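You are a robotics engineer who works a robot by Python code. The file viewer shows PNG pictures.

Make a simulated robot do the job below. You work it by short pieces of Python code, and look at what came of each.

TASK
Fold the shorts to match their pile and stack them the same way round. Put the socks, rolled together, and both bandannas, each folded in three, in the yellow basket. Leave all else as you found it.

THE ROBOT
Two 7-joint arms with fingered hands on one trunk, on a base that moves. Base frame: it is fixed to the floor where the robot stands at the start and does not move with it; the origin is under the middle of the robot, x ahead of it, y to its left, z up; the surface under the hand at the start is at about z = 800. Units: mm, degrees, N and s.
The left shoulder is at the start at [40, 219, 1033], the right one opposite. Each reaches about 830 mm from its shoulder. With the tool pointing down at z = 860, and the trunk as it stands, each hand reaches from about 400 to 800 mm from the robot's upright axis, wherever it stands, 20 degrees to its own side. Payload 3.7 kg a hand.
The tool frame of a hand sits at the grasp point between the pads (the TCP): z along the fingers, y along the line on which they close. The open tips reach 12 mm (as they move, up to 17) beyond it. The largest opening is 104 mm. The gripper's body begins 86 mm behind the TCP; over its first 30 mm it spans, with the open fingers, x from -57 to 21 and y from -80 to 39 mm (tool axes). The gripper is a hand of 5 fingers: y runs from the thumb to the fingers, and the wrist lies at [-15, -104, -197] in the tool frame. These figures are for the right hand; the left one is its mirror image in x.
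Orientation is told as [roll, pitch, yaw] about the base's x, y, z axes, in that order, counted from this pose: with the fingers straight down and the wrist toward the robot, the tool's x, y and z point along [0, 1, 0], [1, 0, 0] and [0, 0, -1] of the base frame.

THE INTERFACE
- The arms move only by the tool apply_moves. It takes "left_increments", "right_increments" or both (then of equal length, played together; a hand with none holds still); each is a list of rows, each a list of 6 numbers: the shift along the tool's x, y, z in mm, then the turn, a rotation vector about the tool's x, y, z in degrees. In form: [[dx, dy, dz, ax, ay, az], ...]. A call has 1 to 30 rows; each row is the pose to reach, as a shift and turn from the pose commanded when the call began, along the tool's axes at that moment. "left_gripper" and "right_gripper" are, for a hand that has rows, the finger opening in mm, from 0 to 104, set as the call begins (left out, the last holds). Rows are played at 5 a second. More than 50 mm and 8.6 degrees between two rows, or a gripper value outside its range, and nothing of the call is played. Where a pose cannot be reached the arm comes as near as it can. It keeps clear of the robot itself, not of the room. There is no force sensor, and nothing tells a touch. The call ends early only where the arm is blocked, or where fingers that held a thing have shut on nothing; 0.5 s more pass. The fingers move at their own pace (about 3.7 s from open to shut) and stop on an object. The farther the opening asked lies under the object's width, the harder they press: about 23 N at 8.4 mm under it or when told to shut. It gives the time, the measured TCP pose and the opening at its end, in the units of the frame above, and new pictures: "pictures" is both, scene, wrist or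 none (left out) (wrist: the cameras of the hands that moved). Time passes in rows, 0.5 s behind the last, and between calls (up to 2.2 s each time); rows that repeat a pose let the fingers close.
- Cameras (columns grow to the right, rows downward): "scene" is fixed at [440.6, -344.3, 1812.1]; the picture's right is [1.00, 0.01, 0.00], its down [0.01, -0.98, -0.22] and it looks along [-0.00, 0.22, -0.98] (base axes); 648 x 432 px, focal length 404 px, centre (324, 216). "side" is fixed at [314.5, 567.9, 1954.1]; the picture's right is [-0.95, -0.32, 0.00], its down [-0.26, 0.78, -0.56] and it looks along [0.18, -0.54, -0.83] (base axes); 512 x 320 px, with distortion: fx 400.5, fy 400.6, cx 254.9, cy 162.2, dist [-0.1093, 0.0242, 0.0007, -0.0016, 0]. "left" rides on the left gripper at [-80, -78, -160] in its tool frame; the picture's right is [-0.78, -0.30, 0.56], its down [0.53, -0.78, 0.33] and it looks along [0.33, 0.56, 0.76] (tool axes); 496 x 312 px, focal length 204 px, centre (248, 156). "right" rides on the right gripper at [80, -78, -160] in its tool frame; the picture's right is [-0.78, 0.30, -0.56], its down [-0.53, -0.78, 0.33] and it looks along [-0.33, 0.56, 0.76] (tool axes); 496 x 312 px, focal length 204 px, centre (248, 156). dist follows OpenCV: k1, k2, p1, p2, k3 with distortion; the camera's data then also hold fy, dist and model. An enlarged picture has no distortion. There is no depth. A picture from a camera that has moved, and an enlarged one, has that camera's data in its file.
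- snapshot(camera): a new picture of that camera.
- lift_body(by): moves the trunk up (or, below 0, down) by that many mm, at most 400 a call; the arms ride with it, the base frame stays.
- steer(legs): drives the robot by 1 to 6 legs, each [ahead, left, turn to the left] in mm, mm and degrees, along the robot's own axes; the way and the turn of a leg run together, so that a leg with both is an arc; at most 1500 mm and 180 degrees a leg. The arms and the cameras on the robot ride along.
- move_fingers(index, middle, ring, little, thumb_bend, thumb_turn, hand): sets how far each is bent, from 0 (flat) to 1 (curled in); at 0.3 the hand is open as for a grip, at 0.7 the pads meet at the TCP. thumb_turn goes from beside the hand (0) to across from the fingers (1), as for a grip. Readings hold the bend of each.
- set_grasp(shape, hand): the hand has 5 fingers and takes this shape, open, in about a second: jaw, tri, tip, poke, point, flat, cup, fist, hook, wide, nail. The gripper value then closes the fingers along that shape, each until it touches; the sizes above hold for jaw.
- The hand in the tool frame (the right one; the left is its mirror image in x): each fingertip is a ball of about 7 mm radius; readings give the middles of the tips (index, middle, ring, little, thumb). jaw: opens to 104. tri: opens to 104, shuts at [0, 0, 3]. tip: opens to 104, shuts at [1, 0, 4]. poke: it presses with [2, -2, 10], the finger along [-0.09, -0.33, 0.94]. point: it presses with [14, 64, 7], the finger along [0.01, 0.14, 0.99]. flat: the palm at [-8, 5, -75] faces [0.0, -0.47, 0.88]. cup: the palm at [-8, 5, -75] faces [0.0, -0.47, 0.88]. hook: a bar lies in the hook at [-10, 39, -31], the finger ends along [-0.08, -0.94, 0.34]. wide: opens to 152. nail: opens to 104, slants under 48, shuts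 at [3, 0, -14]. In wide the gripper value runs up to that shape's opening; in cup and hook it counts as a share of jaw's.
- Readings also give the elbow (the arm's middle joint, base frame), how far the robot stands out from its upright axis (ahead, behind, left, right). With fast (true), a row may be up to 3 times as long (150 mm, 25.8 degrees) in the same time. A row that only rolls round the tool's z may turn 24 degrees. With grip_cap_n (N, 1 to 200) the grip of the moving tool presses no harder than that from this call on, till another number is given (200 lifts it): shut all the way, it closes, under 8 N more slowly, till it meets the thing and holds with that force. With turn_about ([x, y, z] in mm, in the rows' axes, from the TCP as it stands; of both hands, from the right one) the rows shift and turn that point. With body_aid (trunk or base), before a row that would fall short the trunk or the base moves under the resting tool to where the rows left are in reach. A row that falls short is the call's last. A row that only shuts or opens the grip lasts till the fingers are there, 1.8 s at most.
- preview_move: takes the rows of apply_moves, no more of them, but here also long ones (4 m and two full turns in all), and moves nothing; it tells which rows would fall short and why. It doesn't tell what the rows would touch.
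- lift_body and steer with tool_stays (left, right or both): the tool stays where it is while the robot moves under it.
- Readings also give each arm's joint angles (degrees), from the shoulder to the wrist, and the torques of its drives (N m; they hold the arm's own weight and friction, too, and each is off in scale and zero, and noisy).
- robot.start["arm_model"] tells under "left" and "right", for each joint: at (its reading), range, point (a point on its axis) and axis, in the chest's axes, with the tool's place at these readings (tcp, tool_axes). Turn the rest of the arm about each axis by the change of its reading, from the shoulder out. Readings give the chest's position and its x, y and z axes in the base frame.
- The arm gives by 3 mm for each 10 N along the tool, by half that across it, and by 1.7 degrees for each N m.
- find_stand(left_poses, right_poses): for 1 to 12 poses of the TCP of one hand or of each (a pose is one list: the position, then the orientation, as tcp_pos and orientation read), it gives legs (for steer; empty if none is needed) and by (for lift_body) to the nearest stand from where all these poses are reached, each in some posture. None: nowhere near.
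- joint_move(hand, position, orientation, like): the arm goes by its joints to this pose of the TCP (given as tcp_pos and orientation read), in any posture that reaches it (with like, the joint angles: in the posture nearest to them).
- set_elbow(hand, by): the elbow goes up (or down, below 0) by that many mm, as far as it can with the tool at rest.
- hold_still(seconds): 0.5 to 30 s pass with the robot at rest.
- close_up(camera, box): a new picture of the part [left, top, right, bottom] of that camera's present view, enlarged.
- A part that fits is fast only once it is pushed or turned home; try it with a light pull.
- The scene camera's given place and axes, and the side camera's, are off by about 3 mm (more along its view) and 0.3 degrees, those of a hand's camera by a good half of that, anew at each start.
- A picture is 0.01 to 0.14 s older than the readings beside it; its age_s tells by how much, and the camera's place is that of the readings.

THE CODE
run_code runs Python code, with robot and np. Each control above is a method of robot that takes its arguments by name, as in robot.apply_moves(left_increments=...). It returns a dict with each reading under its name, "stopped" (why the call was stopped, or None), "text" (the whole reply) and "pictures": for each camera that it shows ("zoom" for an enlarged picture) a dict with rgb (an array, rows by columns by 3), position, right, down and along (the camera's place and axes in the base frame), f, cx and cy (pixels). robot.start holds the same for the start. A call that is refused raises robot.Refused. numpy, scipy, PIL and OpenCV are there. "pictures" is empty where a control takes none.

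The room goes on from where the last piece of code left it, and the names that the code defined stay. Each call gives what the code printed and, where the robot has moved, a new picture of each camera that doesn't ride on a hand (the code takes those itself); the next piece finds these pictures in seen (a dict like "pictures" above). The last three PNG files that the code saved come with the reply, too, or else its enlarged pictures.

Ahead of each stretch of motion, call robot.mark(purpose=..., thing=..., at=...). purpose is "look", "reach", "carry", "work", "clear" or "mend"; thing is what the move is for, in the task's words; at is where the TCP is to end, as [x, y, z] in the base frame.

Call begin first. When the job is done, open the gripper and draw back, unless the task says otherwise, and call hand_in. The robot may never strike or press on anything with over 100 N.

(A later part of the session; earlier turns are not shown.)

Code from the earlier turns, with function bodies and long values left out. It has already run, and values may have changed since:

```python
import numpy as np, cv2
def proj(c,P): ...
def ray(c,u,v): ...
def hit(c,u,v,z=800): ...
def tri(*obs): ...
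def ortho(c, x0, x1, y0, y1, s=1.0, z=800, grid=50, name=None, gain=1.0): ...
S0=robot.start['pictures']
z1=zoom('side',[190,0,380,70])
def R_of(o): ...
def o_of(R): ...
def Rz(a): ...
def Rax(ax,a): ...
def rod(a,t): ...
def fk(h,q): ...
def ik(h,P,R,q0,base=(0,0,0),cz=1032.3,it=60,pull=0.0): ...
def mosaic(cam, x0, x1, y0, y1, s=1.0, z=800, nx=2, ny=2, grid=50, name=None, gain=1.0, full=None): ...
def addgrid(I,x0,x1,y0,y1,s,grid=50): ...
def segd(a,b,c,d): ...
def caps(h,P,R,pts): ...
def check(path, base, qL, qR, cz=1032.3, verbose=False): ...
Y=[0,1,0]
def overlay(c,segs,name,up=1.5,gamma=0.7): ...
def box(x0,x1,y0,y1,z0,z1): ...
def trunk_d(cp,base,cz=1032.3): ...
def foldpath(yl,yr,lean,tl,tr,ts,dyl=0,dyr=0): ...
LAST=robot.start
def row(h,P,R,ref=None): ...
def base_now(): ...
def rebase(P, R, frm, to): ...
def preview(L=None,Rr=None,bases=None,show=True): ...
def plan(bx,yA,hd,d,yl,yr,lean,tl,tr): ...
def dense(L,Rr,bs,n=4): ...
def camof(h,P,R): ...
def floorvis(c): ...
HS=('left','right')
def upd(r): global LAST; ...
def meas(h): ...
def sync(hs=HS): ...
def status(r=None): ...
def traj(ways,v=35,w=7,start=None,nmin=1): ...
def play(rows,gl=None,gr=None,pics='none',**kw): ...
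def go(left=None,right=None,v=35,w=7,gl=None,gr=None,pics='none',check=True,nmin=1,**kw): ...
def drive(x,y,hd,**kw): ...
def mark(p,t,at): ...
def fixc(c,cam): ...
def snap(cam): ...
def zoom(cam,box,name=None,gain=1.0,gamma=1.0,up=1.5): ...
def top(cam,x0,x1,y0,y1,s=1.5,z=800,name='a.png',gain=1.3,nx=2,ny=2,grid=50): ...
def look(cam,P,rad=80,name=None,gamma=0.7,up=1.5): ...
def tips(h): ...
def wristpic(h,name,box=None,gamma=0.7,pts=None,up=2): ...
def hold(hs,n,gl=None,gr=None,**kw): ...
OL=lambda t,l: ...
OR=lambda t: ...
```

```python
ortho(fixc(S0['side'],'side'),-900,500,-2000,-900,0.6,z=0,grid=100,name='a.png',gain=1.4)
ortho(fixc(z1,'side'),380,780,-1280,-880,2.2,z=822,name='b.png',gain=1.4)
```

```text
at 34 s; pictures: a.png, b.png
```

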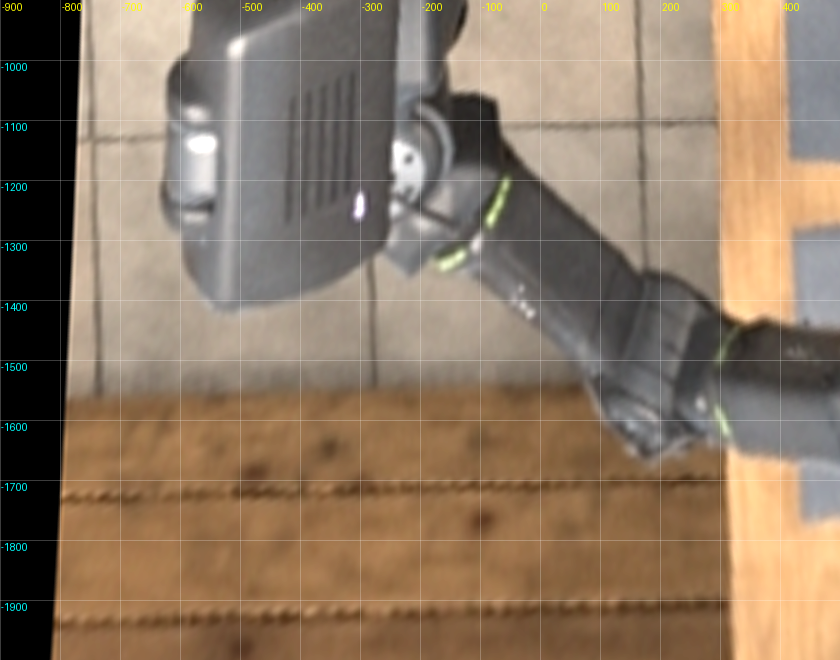

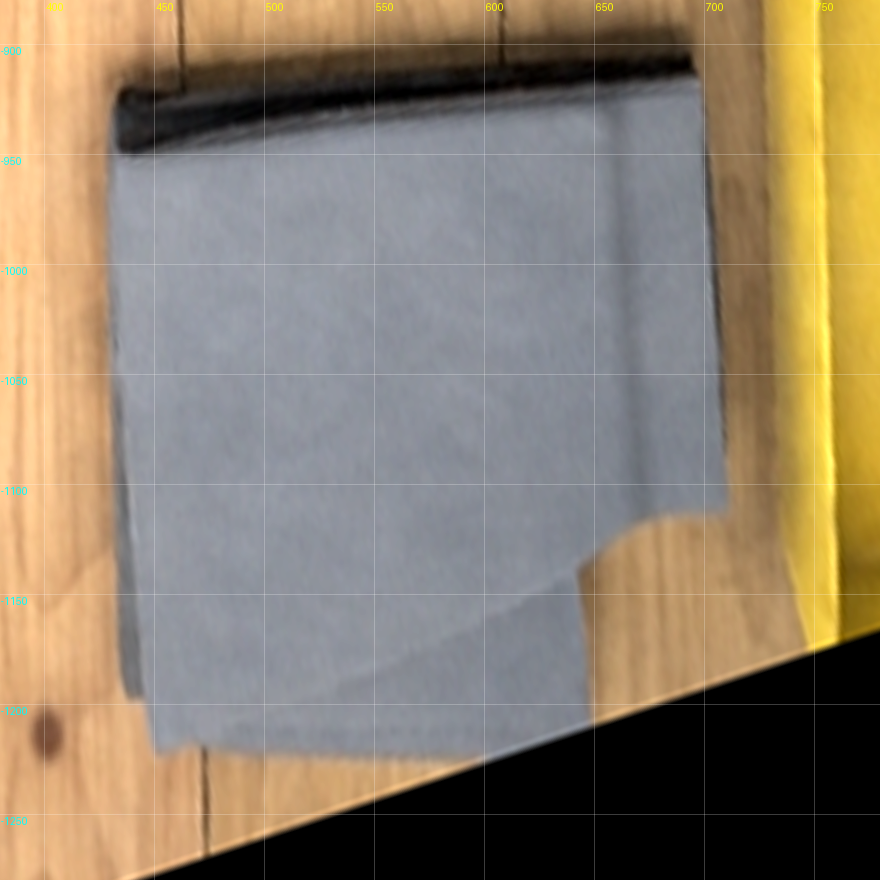

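```python
ax=4.7; u=Rz(ax)@np.array([1,0,0.]); nrm=Rz(ax)@np.array([0,1,0.])
def OO(h,pitch,yaw=ax,spread=8):
    return Rz(yaw)@Rax(Y,-pitch)@R_of([0,0,-spread if h=='left' else spread])
gL=np.array([586,-515,0.]); gR=np.array([603,-725,0.])
Bst=tuple(base_now())
def Z_(p,z): p=np.array(p,float); return np.array([p[0],p[1],z])
fL=np.array([440,-955,0.]); fR=fL+(gR-gL)
for C in [(130,-900,-15),(110,-900,-20),(130,-940,-15),(90,-940,-15)]:
  for pc in (20,35):
    def both(off,z,p,base=(gL,gR)): return (Z_(base[0]+off*u,z),OO('left',p)),(Z_(base[1]+off*u,z),OO('right',p))
    seq=[both(0,860,0),both(0,814,0),both(0,950,10),both(20,1110,pc),both(255,1110,pc,(fL,fR)),both(130,975,35,(fL,fR)),both(0,850,35,(fL,fR))]
    L=[s[0] for s in seq];Rr=[s[1] for s in seq]; bs=[Bst]*4+[C]*3
    r=preview(L,Rr,bs,show=False); 
    path,bb=dense(L,Rr,bs,3)
    print(C,pc,check(path,bb,LAST['left_joint angles'],LAST['right_joint angles'])[0],[(k,r[k]) for k in r if 'short' in k])
```

```text
(130, -900, -15) 20 {'err': 85, 'arm': 29, 'trunk': -26, 'low': 937, 'lim': 2, 'ymin': -1436} [('left hand would fall short', "row 7 (row 7: the arm would meet the robot's body; short by 30.0 mm and 0.0 degrees; the last pose is in reach with the trunk moved by 150.0 mm; with body_aid the robot looks for a place from which the rows are in reach)"), ('right hand would fall short', 'row 7 (row 7: joint 4 at its end (1 is at the shoulder); short by 77.0 mm and 0.0 degrees; the last pose is in reach with the trunk moved by 100.0 mm; with body_aid the robot looks for a place from which the rows are in reach)')]
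(130, -900, -15) 35 {'err': 85, 'arm': 29, 'trunk': -26, 'low': 937, 'lim': 2, 'ymin': -1435} [('left hand would fall short', "row 7 (row 7: the arm would meet the robot's body; short by 30.0 mm and 0.0 degrees; the last pose is in reach with the trunk moved by 150.0 mm; with body_aid the robot looks for a place from which the rows are in reach)"), ('right hand would fall short', 'row 7 (row 7: joint 4 at its end (1 is at the shoulder); short by 77.0 mm and 0.0 degrees; the last pose is in reach with the trunk moved by 100.0 mm; with body_aid the robot looks for a place from which the rows are in reach)')]
(110, -900, -20) 20 {'err': 17, 'arm': 29, 'trunk': -11, 'low': 949, 'lim': 2, 'ymin': -1427} []
(110, -900, -20) 35 {'err': 17, 'arm': 29, 'trunk': -11, 'low': 949, 'lim': 2, 'ymin': -1426} []
(130, -940, -15) 20 {'err': 115, 'arm': 29, 'trunk': -30, 'low': 927, 'lim': 2, 'ymin': -1473} [('left hand would fall short', 'row 7 (row 7: joint 4 at its end (1 is at the shoulder); short by 136.0 mm and 0.0 degrees; the last pose is in reach with the trunk moved by 150.0 mm; with body_aid the robot looks for a place from which the rows are in reach)'), ('right hand would fall short', 'row 7 (row 7: joint 4 at its end (1 is at the shoulder); short by 94.0 mm and 0.0 degrees; the last pose is in reach with the trunk moved by 100.0 mm; with body_aid the robot looks for a place from which the rows are in reach)')]
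(130, -940, -15) 35 {'err': 115, 'arm': 29, 'trunk': -30, 'low': 927, 'lim': 2, 'ymin': -1472} [('left hand would fall short', 'row 7 (row 7: joint 4 at its end (1 is at the shoulder); short by 136.0 mm and 0.0 degrees; the last pose is in reach with the trunk moved by 150.0 mm; with body_aid the robot looks for a place from which the rows are in reach)'), ('right hand would fall short', 'row 7 (row 7: joint 4 at its end (1 is at the shoulder); short by 94.0 mm and 0.0 degrees; the last pose is in reach with the trunk moved by 100.0 mm; with body_aid the robot looks for a place from which the rows are in reach)')]
(90, -940, -15) 20 {'err': 41, 'arm': 29, 'trunk': 5, 'low': 944, 'lim': 2, 'ymin': -1464} [('left hand would fall short', 'row 7 (row 7: joint 4, 6 at its end (1 is at the shoulder); short by 68.0 mm and 0.0 degrees; the last pose is in reach with the trunk moved by 50.0 mm; with body_aid the robot looks for a place from which the rows are in reach)'), ('right hand would fall short', 'row 7 (row 7: joint 4 at its end (1 is at the shoulder); short by 27.0 mm and 0.0 degrees; the last pose is in reach with the trunk moved by 50.0 mm; with body_aid the robot looks for a place from which the rows are in reach)')]
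(90, -940, -15) 35 {'err': 41, 'arm': 29, 'trunk': 5, 'low': 944, 'lim': 2, 'ymin': -1463} [('left hand would fall short', 'row 7 (row 7: joint 4, 6 at its end (1 is at the shoulder); short by 68.0 mm and 0.0 degrees; the last pose is in reach with the trunk moved by 50.0 mm; with body_aid the robot looks for a place from which the rows are in reach)'), ('right hand would fall short', 'row 7 (row 7: joint 4 at its end (1 is at the shoulder); short by 27.0 mm and 0.0 degrees; the last pose is in reach with the trunk moved by 50.0 mm; with body_aid the robot looks for a place from which the rows are in reach)')]
at 34 s; pictures: scene, side
```

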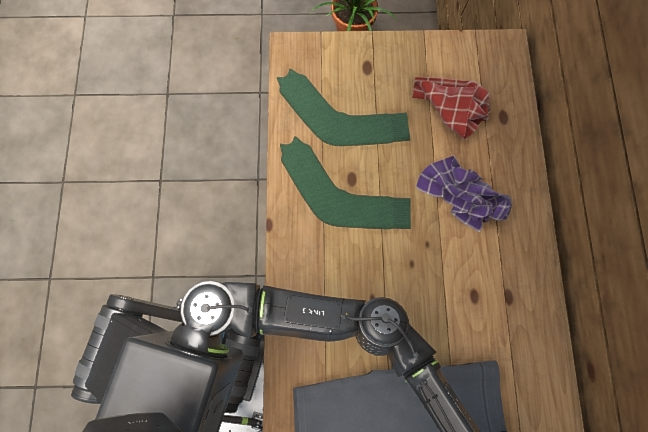

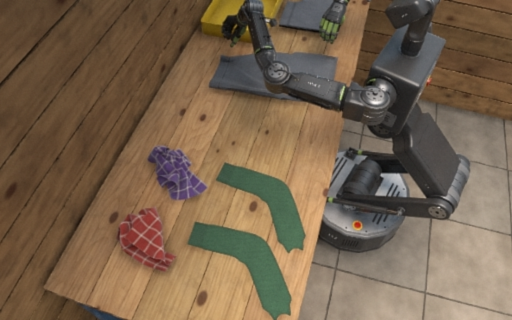

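```python
for C in [(60,-880,-15),(30,-880,-15),(30,-900,-10),(60,-850,-20),(20,-860,-15),(0,-900,-10)]:
  for pc in (25,):
    seq=[both(0,860,0),both(0,814,0),both(0,950,10),both(20,1110,pc),both(255,1110,pc,(fL,fR)),both(130,975,35,(fL,fR)),both(0,850,35,(fL,fR))]
    L=[s[0] for s in seq];Rr=[s[1] for s in seq]; bs=[Bst]*4+[C]*3
    r=preview(L,Rr,bs,show=False); 
    path,bb=dense(L,Rr,bs,3)
    print(C,pc,check(path,bb,LAST['left_joint angles'],LAST['right_joint angles'],verbose=(C==(30,-880,-15)))[0],[(k,r[k][:90]) for k in r if 'short' in k])
```

```text
(60, -880, -15) 25 {'err': 0, 'arm': 29, 'trunk': 41, 'low': 953, 'lim': 6, 'ymin': -1411} []
0 err 0 0 arm 30 trunk 168 [  87.   44.  -81.  130.   55. -100.   92.] [ 86.  36. -81. 109.  63. -72.  48.] [ 519. -205. 1023.] [ 334. -998. 1019.]
1 err 0 0 arm 30 trunk 168 [ 92.  44. -91. 130.  55. -94.  96.] [ 85.  36. -82. 109.  61. -70.  48.] [ 518. -203. 1042.] [ 332. -999. 1011.]
2 err 0 0 arm 30 trunk 168 [ 93.  44. -95. 130.  53. -92.  98.] [ 83.  36. -82. 109.  59. -69.  49.] [ 518. -203. 1045.] [ 331. -998. 1002.]
3 err 0 0 arm 30 trunk 168 [ 92.  44. -97. 130.  51. -90.  99.] [ 80.  36. -82. 109.  56. -69.  49.] [ 518. -204. 1040.] [ 330. -998.  991.]
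4 err 0 0 arm 30 trunk 158 [100.  43. -97. 132.  56. -92. 100.] [ 84.  37. -80. 112.  58. -71.  50.] [ 516. -206. 1075.] [  328. -1003.  1010.]
5 err 0 0 arm 30 trunk 148 [110.  43. -98. 133.  62. -93. 101.] [ 89.  38. -78. 114.  61. -72.  50.] [ 508. -207. 1114.] [  325. -1006.  1032.]
6 err 0 0 arm 30 trunk 138 [119.  42. -99. 132.  67. -93. 100.] [ 94.  39. -76. 114.  63. -73.  50.] [ 495. -208. 1150.] [  322. -1008.  1055.]
7 err 0 0 arm 30 trunk 139 [127.  41. -99. 130.  70. -94.  97.] [ 99.  38. -74. 113.  65. -73.  50.] [ 478. -206. 1182.] [  320. -1006.  1080.]
8 err 0 0 arm 30 trunk 148 [133.  40. -98. 127.  72. -95.  92.] [104.  38. -73. 111.  66. -73.  49.] [ 462. -206. 1206.] [  317. -1003.  1103.]
9 err 0 0 arm 30 trunk 161 [138.  39. -96. 122.  72. -96.  87.] [109.  37. -71. 107.  67. -72.  47.] [ 449. -207. 1222.] [ 315. -997. 1124.]
10 err 0 0 arm 30 trunk 201 [131.  35. -97. 109.  65. -91.  81.] [106.  33. -72.  92.  68. -66.  36.] [ 367. -573. 1209.] [  225. -1321.  1115.]
11 err 0 0 arm 30 trunk 228 [124.  29. -96.  94.  60. -86.  74.] [104.  26. -71.  73.  70. -61.  22.] [ 391. -610. 1191.] [  251. -1294.  1109.]
12 err 0 0 arm 30 trunk 230 [117.  21. -93.  75.  56. -80.  65.] [103.  15. -68.  46.  75. -56.   3.] [ 409. -657. 1172.] [  283. -1243.  1113.]
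13 err 0 0 arm 30 trunk 229 [115.  25. -94.  92.  48. -85.  78.] [ 96.  29. -69.  74.  66. -53.  19.] [ 414. -637. 1155.] [  248. -1308.  1071.]
14 err 0 0 arm 30 trunk 209 [112.  26. -97. 106.  42. -92.  89.] [ 89.  39. -69.  92.  55. -50.  30.] [ 419. -634. 1143.] [  211. -1348.  1034.]
15 err 0 0 arm 30 trunk 184 [ 111.   23. -104.  116.   37.  -99.  102.] [ 80.  48. -68. 106.  43. -46.  40.] [ 422. -648. 1138.] [  170. -1374.  1000.]
16 err 0 0 arm 30 trunk 153 [ 114.   17. -112.  123.   39. -103.  116.] [ 71.  54. -67. 117.  35. -46.  46.] [ 419. -680. 1150.] [  131. -1390.   978.]
17 err 0 0 arm 30 trunk 112 [ 117.    6. -121.  127.   45. -104.  133.] [ 62.  61. -65. 125.  26. -44.  52.] [ 406. -734. 1168.] [   89. -1400.   961.]
18 err 0 0 arm 30 trunk 71 [ 117.   -6. -126.  129.   51. -106.  148.] [ 50.  67. -63. 132.  13. -40.  60.] [ 387. -798. 1165.] [   45. -1406.   951.]
(30, -880, -15) 25 {'err': 0, 'arm': 29, 'trunk': 70, 'low': 951, 'lim': 8, 'ymin': -1406} []
(30, -900, -10) 25 {'err': 0, 'arm': 29, 'trunk': 66, 'low': 953, 'lim': 7, 'ymin': -1430} []
(60, -850, -20) 25 {'err': 0, 'arm': 29, 'trunk': 52, 'low': 952, 'lim': 8, 'ymin': -1376} []
(20, -860, -15) 25 {'err': 0, 'arm': 29, 'trunk': 85, 'low': 953, 'lim': 9, 'ymin': -1387} []
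(0, -900, -10) 25 {'err': 0, 'arm': 29, 'trunk': 95, 'low': 953, 'lim': 8, 'ymin': -1423} []
at 34 s; pictures: scene, side
```

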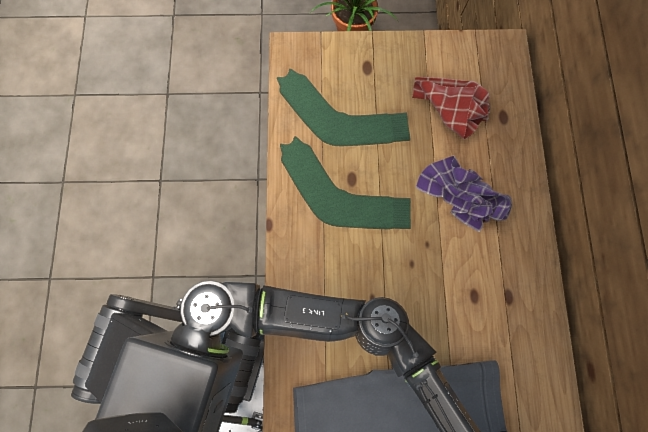

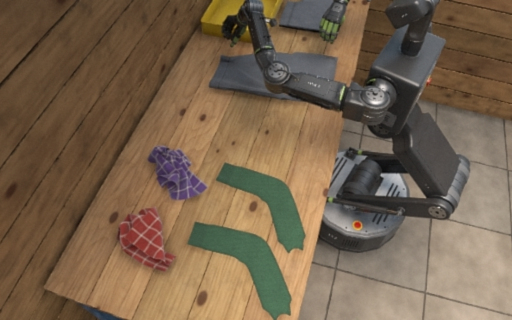

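```python
mark('reach','shorts',Z_(gL,812))
go(left=[([700,-560,915],Rz(-30)@R_of([0,0,0])),(Z_(gL,870),OO('left',0))],right=[([510,-770,905],R_of([0,0,45])),(Z_(gR,870),OO('right',0))],gl=68,gr=68,v=40,w=8)
status(); print(LAST['left_fingertips'])
for h,n in(('left','a.png'),('right','b.png')):
    T=tips(h); G=T.copy(); G[:,2]=807
    wristpic(h,n,pts=np.r_[G])
_=top('side',330,900,-860,-400,1.5,z=807,name='c.png')
```

```text
t 37.7 stopped None base [138.1, -543.2, -14.9] chest z 1030.7
  left [586.3, -514.4, 869.3] [0.1, -0.2, -3.2] w 66.0 cmd-meas [-0.3 -0.6  0.7] q [79, 42, -70, 130, 53, -107, 88] elb [517, -212, 992]
  right [603.1, -724.1, 870.2] [0.2, 0.0, 12.6] w 67.4 cmd-meas [-0.1 -0.9 -0.2] q [87, 35, -80, 109, 64, -73, 48] elb [333, -997, 1023]
[[-5.8, 41.1, 3.8], [11.4, 41.4, 4.3], [28.2, 40.9, -0.1], [42.4, 42.0, -12.6], [-0.2, -41.7, 2.5]]
at 38 s; pictures: scene, side, a.png, b.png, c.png
```

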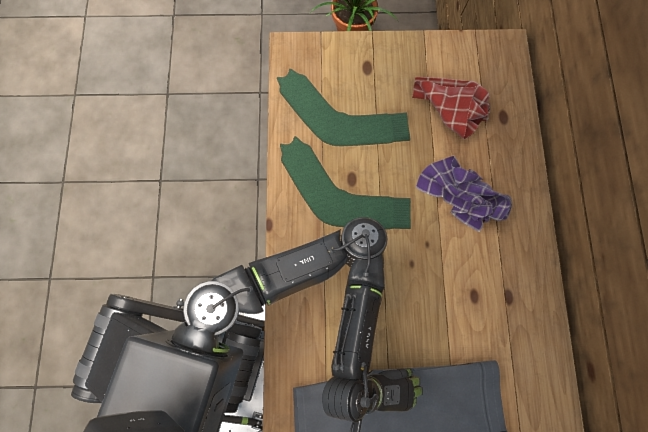

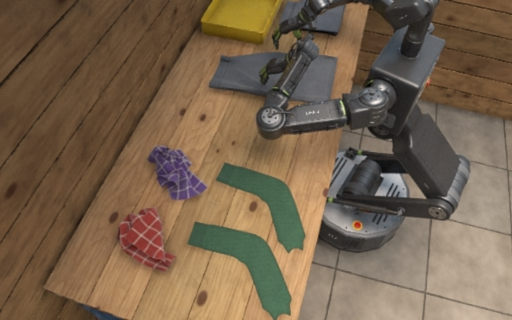

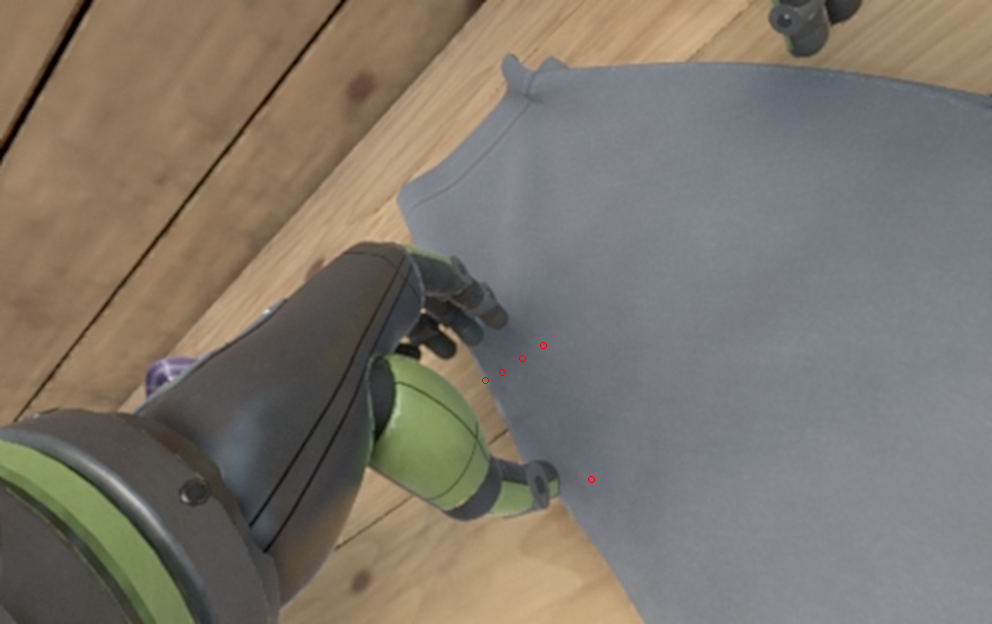

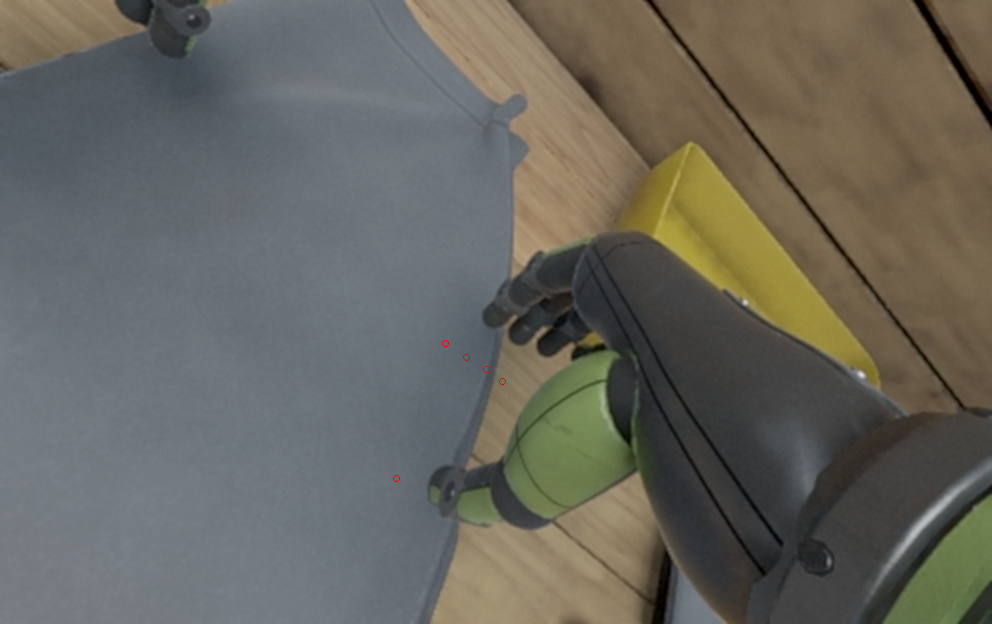

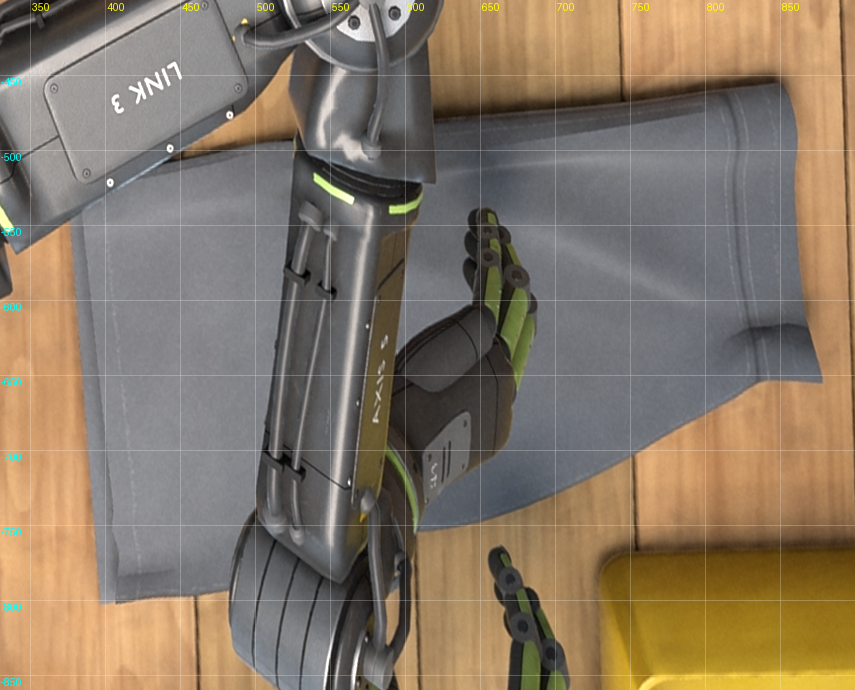

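```python
gL=np.array([587,-518,0.]); gR=np.array([603,-722,0.])
go(left=[(Z_(gL,825),OO('left',0)),(Z_(gL,811),OO('left',0))],right=[(Z_(gR,825),OO('right',0)),(Z_(gR,810),OO('right',0))],v=[25,10]); status()
wristpic('left','a.png',box=[180,130,380,290],up=1.6); wristpic('right','b.png',box=[120,130,320,290],up=1.6)
```

```text
t 39.0 stopped None base [138.1, -543.2, -14.9] chest z 1030.8
  left [587.7, -517.0, 815.1] [-0.1, -0.4, -3.1] w 66.1 cmd-meas [-0.7 -1.  -4.1] q [76, 44, -79, 130, 45, -100, 91] elb [512, -206, 977]
  right [603.4, -721.1, 813.8] [0.1, -0.3, 12.6] w 67.7 cmd-meas [-0.4 -0.9 -3.8] q [81, 35, -83, 109, 56, -68, 50] elb [331, -996, 993]
at 39 s; pictures: scene, side, a.png, b.png
```

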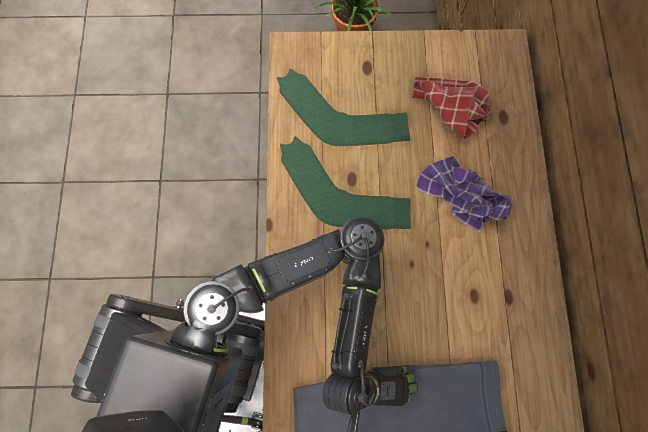

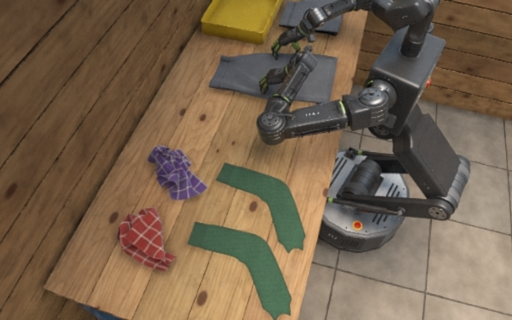

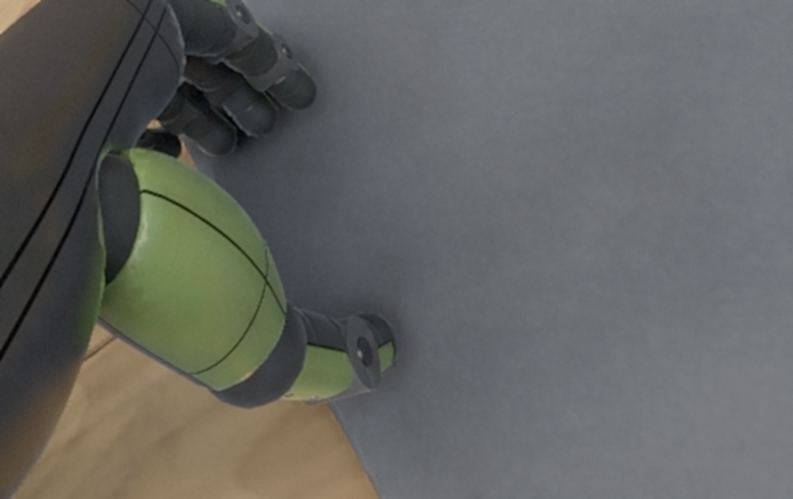

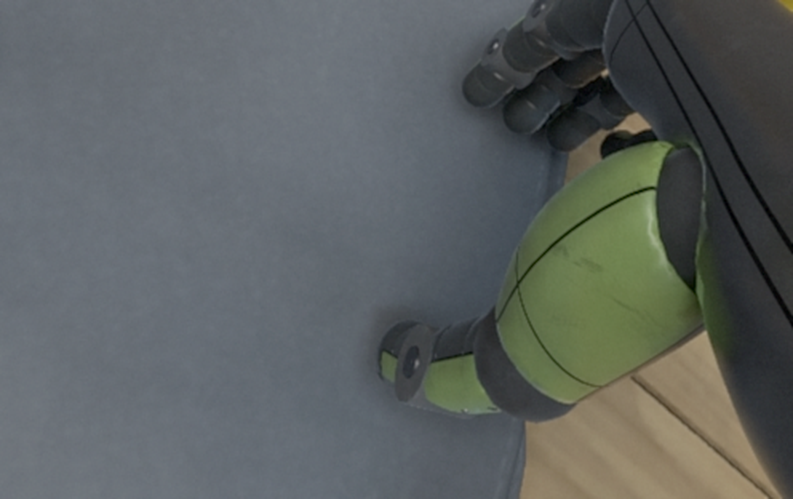

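```python
hold(HS,2,gl=0,gr=0); status()
if max(LAST['left_grip_width'],LAST['right_grip_width'])>8: hold(HS,1); status()
for h in HS: print(LAST[h+'_bend'],LAST[h+'_fingertips'])
wristpic('left','a.png'); wristpic('right','b.png')
_=top('side',330,900,-860,-400,1.5,z=807,name='c.png')
```

```text
t 42.9 stopped None base [138.1, -543.2, -14.9] chest z 1030.7
  left [588.7, -517.9, 815.1] [-0.2, -0.6, -3.2] w 16.1 cmd-meas [-1.7 -0.1 -4.1] q [76, 44, -79, 130, 45, -100, 91] elb [512, -206, 977]
  right [603.3, -720.0, 814.6] [0.3, -0.3, 12.7] w 2.4 cmd-meas [-0.3 -2.  -4.6] q [82, 35, -83, 109, 57, -68, 50] elb [331, -996, 993]
t 43.5 stopped None base [138.1, -543.2, -14.9] chest z 1030.7
  left [588.9, -517.4, 815.2] [-0.2, -0.6, -3.1] w 15.4 cmd-meas [-1.9 -0.6 -4.2] q [76, 44, -79, 130, 45, -100, 91] elb [512, -206, 977]
  right [603.7, -719.7, 814.8] [0.3, -0.3, 12.8] w 0.2 cmd-meas [-0.7 -2.3 -4.8] q [82, 35, -83, 109, 57, -68, 50] elb [331, -996, 993]
[0.63, 0.64, 0.65, 0.67, 0.66, 1.0] [[-5.6, 16.8, 3.3], [9.6, 14.5, 4.5], [26.6, 12.8, 0.6], [42.9, 13.0, -12.4], [-1.9, -2.3, -1.1]]
[0.7, 0.71, 0.71, 0.48, 0.62, 1.0] [[7.2, 2.3, 4.4], [-12.0, 2.5, 3.7], [-28.7, 1.5, 0.9], [-42.6, 38.0, -11.8], [-0.3, -16.4, 3.0]]
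at 44 s; pictures: scene, side, a.png, b.png, c.png
```

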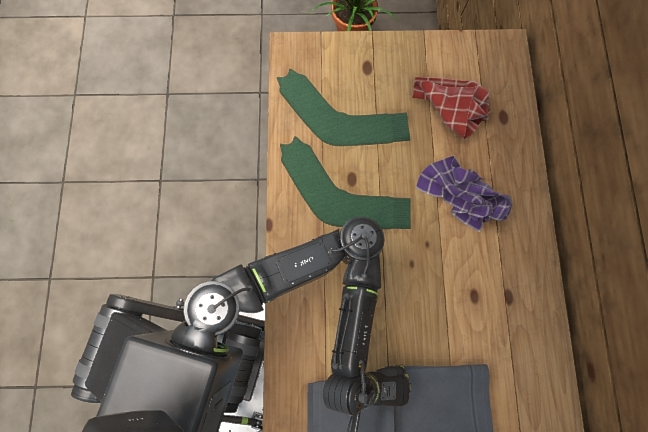

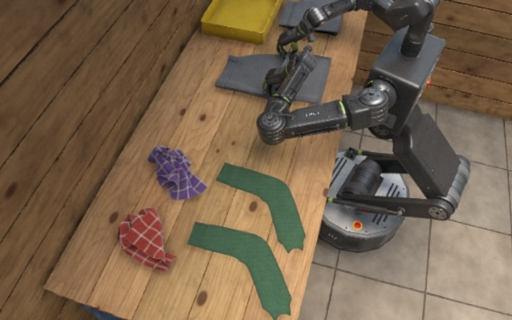

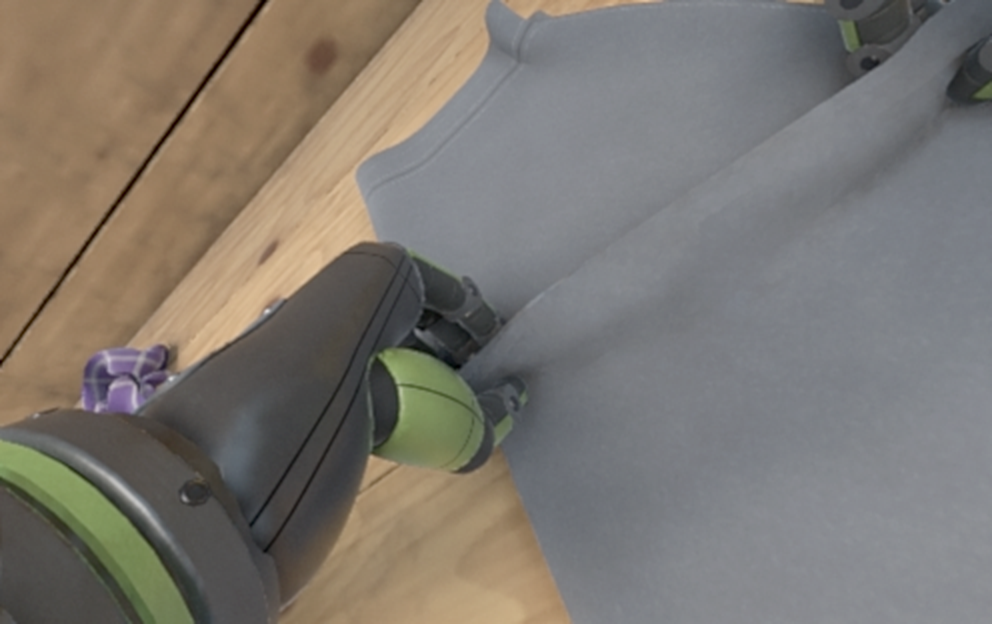

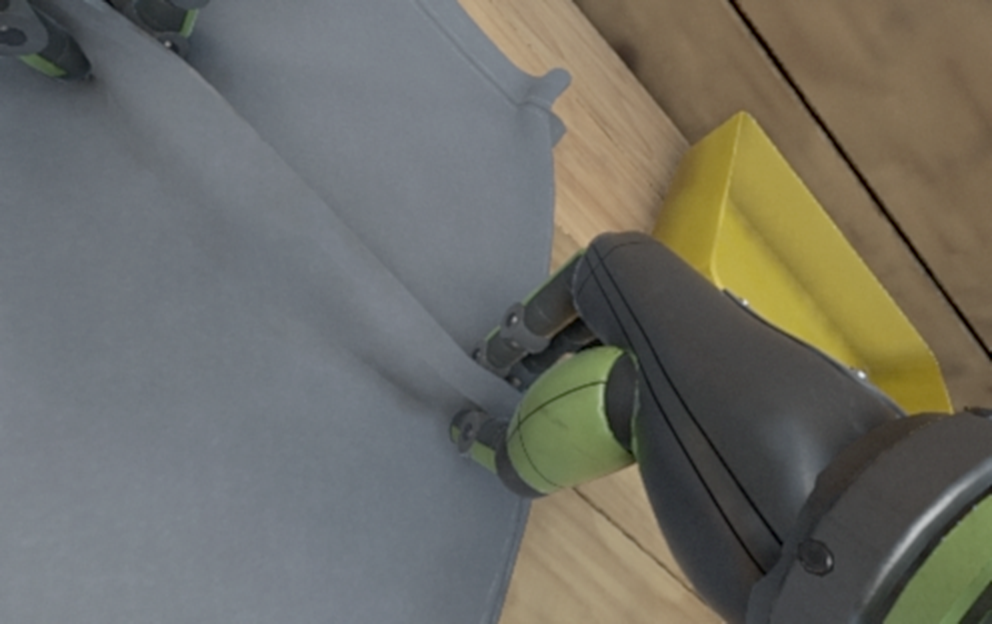

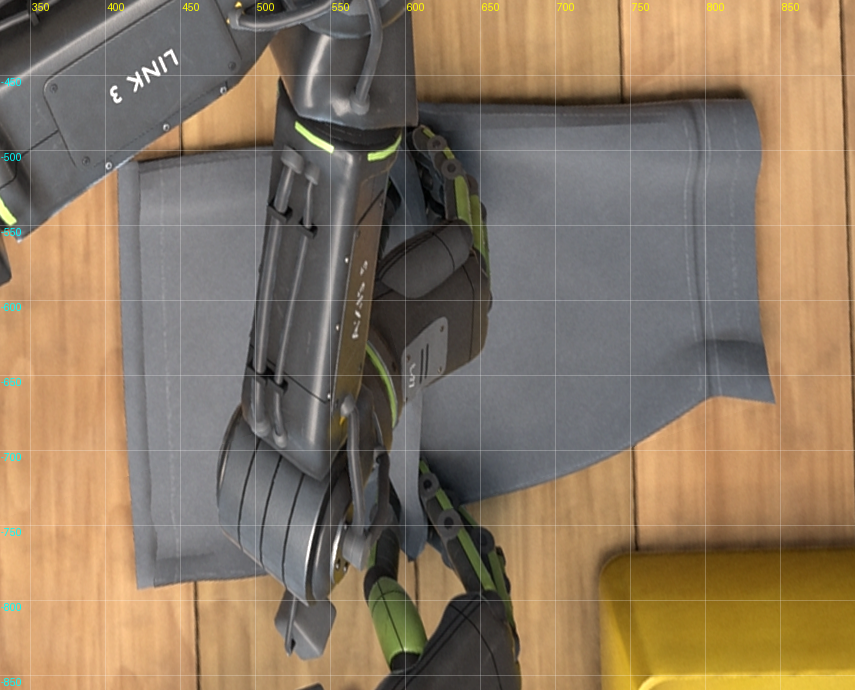

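```python
wristpic('left','a.png',box=[200,140,320,240],up=1.6); wristpic('right','b.png',box=[0,0,120,70],up=1.6); _=look('side',[600,-600,820],130,'c.png',up=1.8)
```

```text
at 44 s; pictures: a.png, b.png, c.png
```

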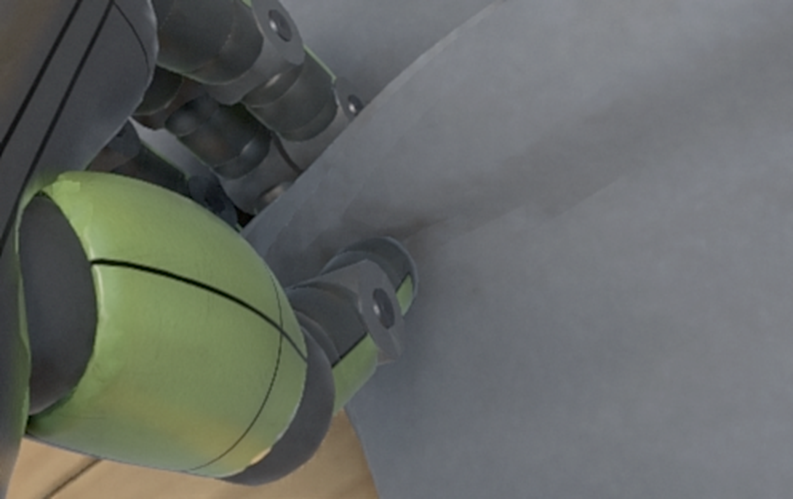

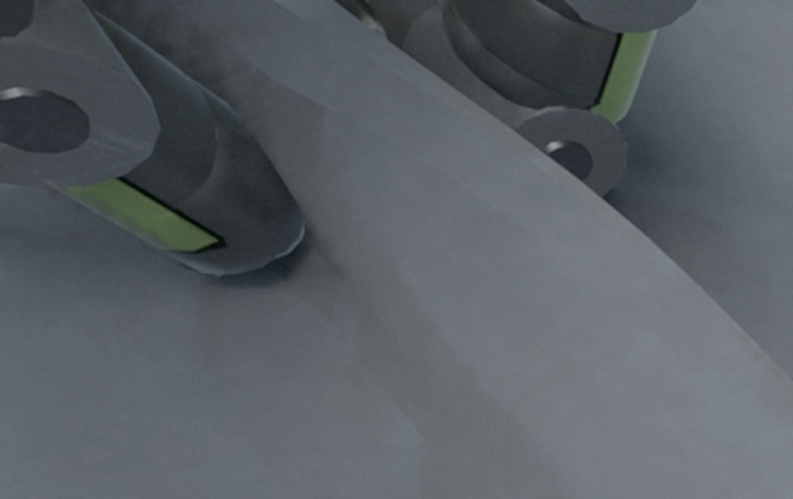

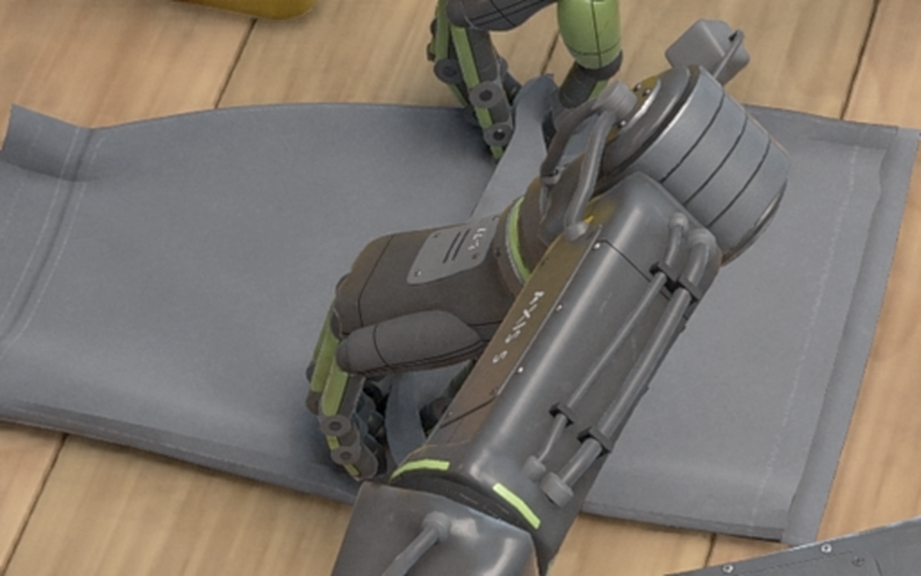

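```python
mark('carry','shorts',Z_(fL,850))
go(left=[(Z_(gL,840),OO('left',0)),(Z_(gL,915),OO('left',8))],right=[(Z_(gR,840),OO('right',0)),(Z_(gR,915),OO('right',8))],v=[12,22]); status()
for h in HS: print(LAST[h+'_bend'],LAST[h+'_fingertips'])
wristpic('left','a.png'); wristpic('right','b.png'); _=look('side',[600,-600,860],200,'c.png',up=1.8)
```

```text
t 45.4 stopped None base [138.1, -543.2, -14.9] chest z 1030.9
  left [586.9, -517.9, 914.3] [1.1, -8.0, -3.2] w 12.2 cmd-meas [ 0.1 -0.1  0.7] q [96, 42, -81, 133, 57, -105, 94] elb [520, -215, 1060]
  right [602.6, -721.5, 915.3] [-1.3, -8.0, 12.7] w 0.0 cmd-meas [ 0.4 -0.5 -0.3] q [91, 37, -78, 114, 61, -72, 51] elb [324, -1005, 1040]
[0.62, 0.64, 0.66, 0.68, 0.68, 1.0] [[-7.1, 16.9, 4.2], [10.7, 14.9, 4.1], [28.2, 11.8, 1.0], [42.6, 12.3, -12.3], [-2.0, -1.0, -0.9]]
[0.7, 0.71, 0.71, 0.49, 0.64, 1.0] [[6.8, 2.8, 4.0], [-12.7, 1.9, 4.7], [-28.4, -0.2, 1.3], [-42.8, 37.2, -12.3], [1.5, -16.3, 3.0]]
at 46 s; pictures: scene, side, a.png, b.png, c.png
```

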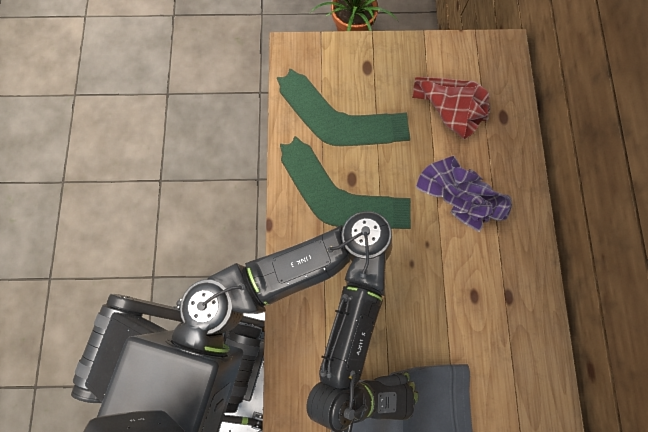

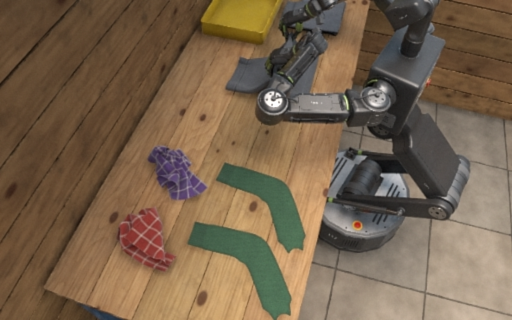

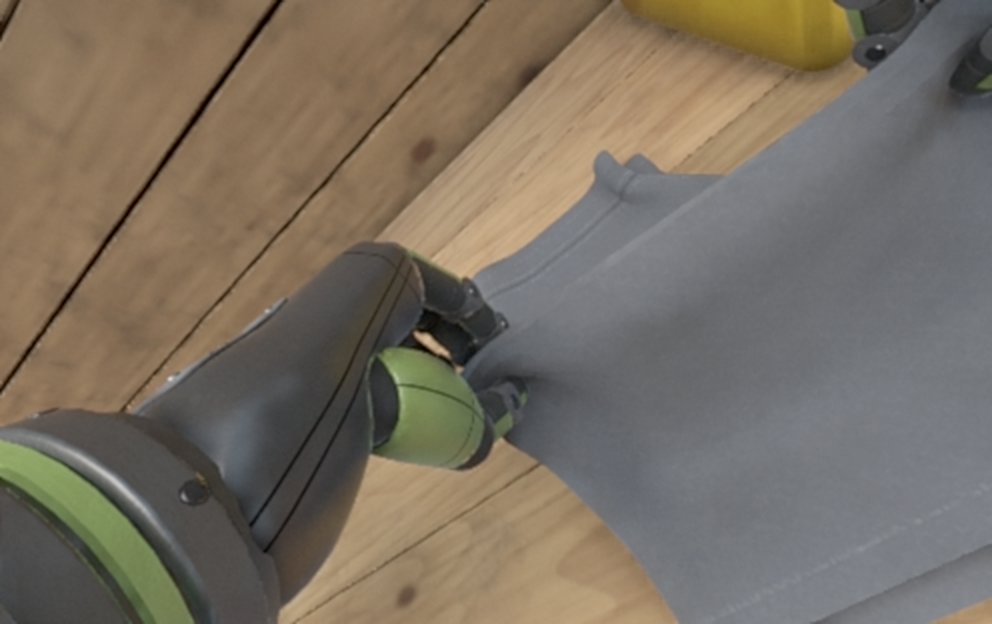

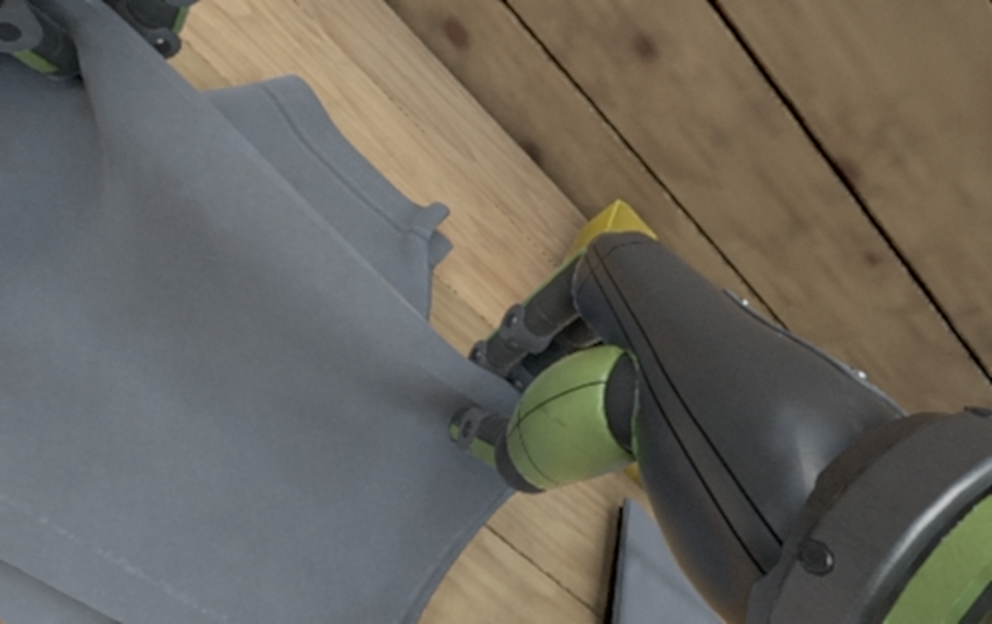

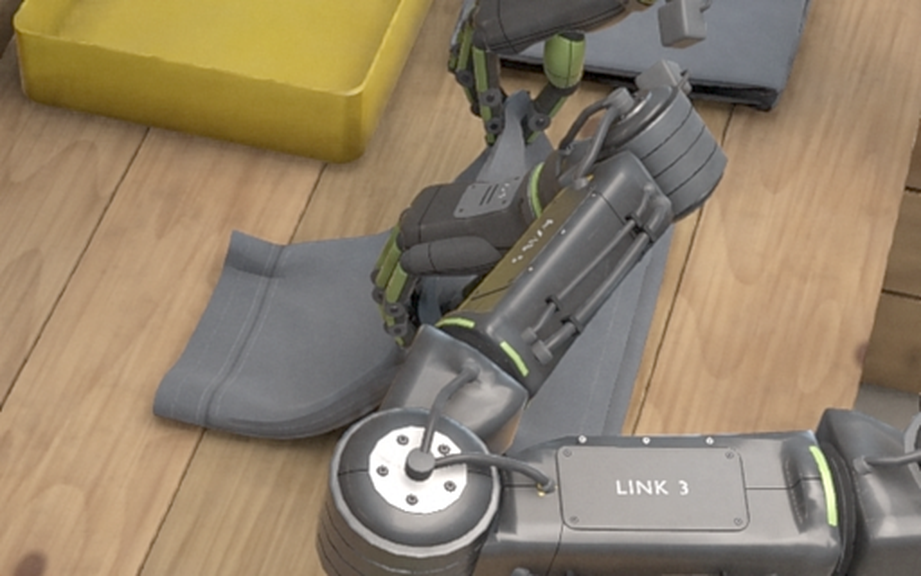

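```python
go(left=[(Z_(gL,1000),OO('left',15)),(Z_(gL+40*u-40*nrm,1100),OO('left',22))],right=[(Z_(gR,1000),OO('right',15)),(Z_(gR+40*u-40*nrm,1100),OO('right',22))],v=[28,28]); status()
_=look('side',[620,-660,950],260,'c.png',up=1.8)
ok=LAST['left_grip_width']>3
wristpic('left','a.png'); wristpic('right','b.png')
```

```text
t 47.6 stopped None base [138.1, -543.2, -14.9] chest z 1032.0
  left [630.3, -554.0, 1100.0] [3.5, -21.6, -4.2] w 12.0 cmd-meas [-0.2 -0.6  0. ] q [126, 33, -87, 113, 67, -101, 84] elb [487, -250, 1195]
  right [646.5, -758.2, 1099.6] [-3.1, -21.7, 13.6] w 0.0 cmd-meas [-0.4 -0.4  0.4] q [104, 37, -68, 100, 70, -72, 37] elb [316, -1001, 1105]
at 49 s; pictures: scene, side, c.png, a.png, b.png
```

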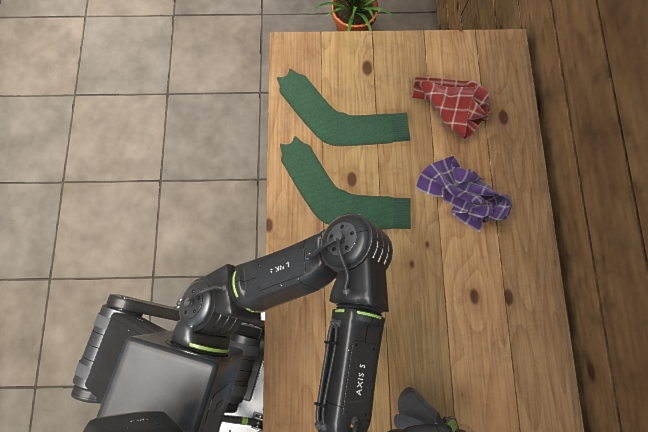

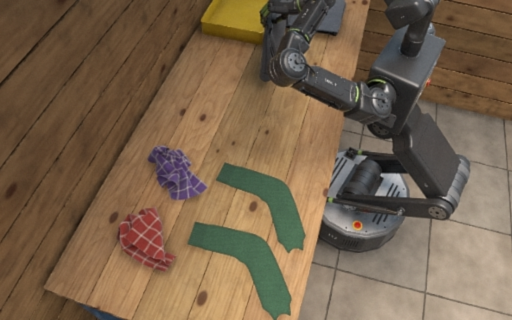

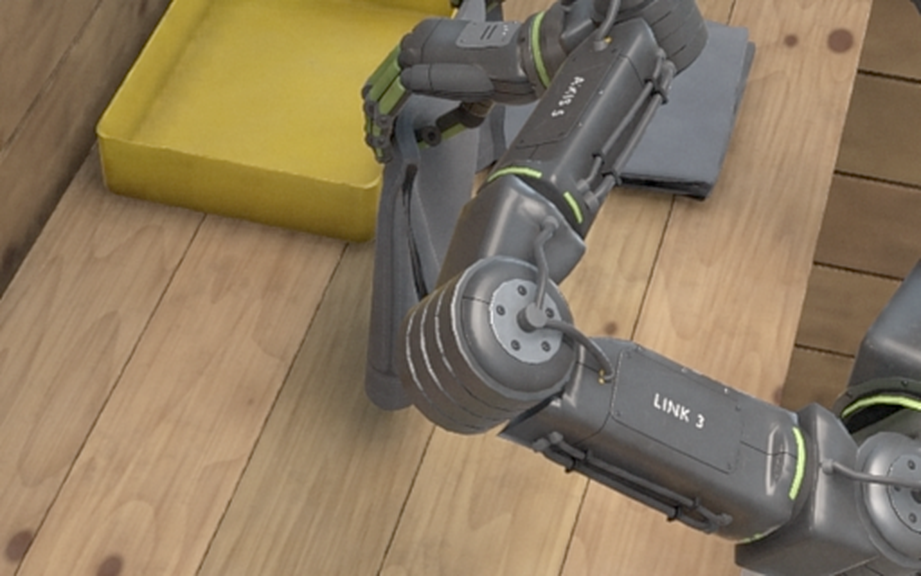

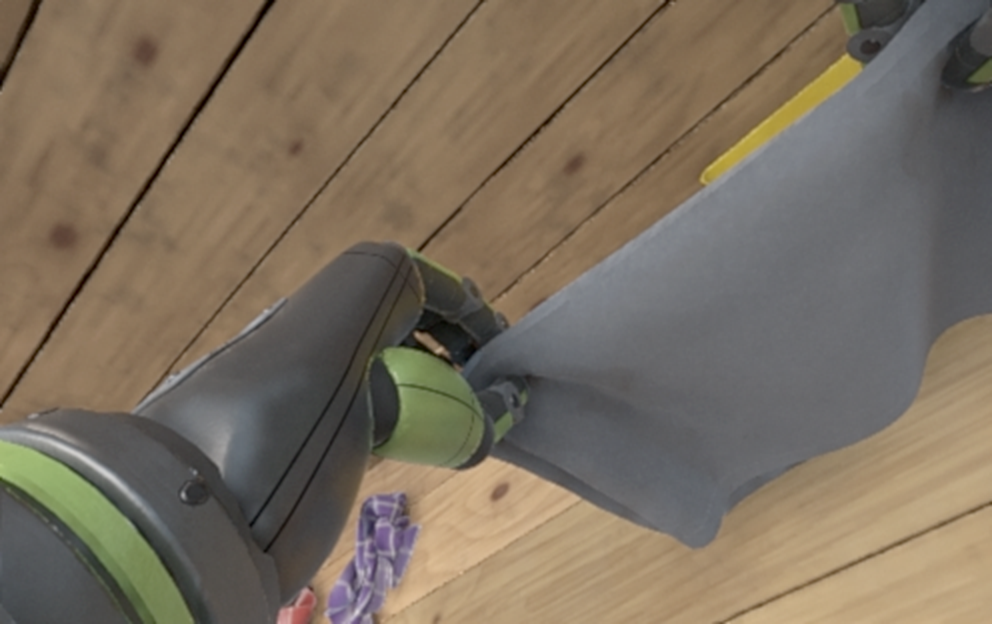

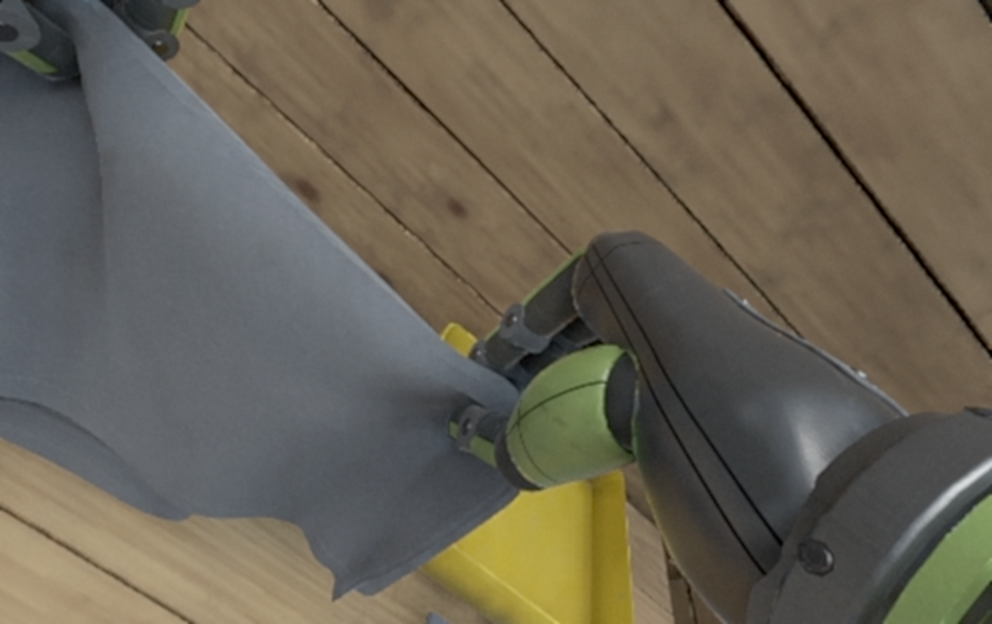

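```python
drive(40,-865,-15); status()
_=look('side',[560,-980,900],260,'c.png',up=1.8)
wristpic('left','a.png'); wristpic('right','b.png')
```

```text
t 53.9 stopped None base [33.8, -858.4, -15.3] chest z 1032.2
  left [533.2, -870.0, 1099.5] [3.5, -21.6, -4.2] w 12.0 cmd-meas [0. 0. 0.] q [126, 33, -87, 113, 67, -101, 84] elb [390, -566, 1194]
  right [549.5, -1074.4, 1099.6] [-3.1, -21.8, 13.5] w 0.0 cmd-meas [0. 0. 0.] q [104, 37, -68, 100, 70, -72, 37] elb [220, -1317, 1105]
at 55 s; pictures: scene, side, c.png, a.png, b.png
```

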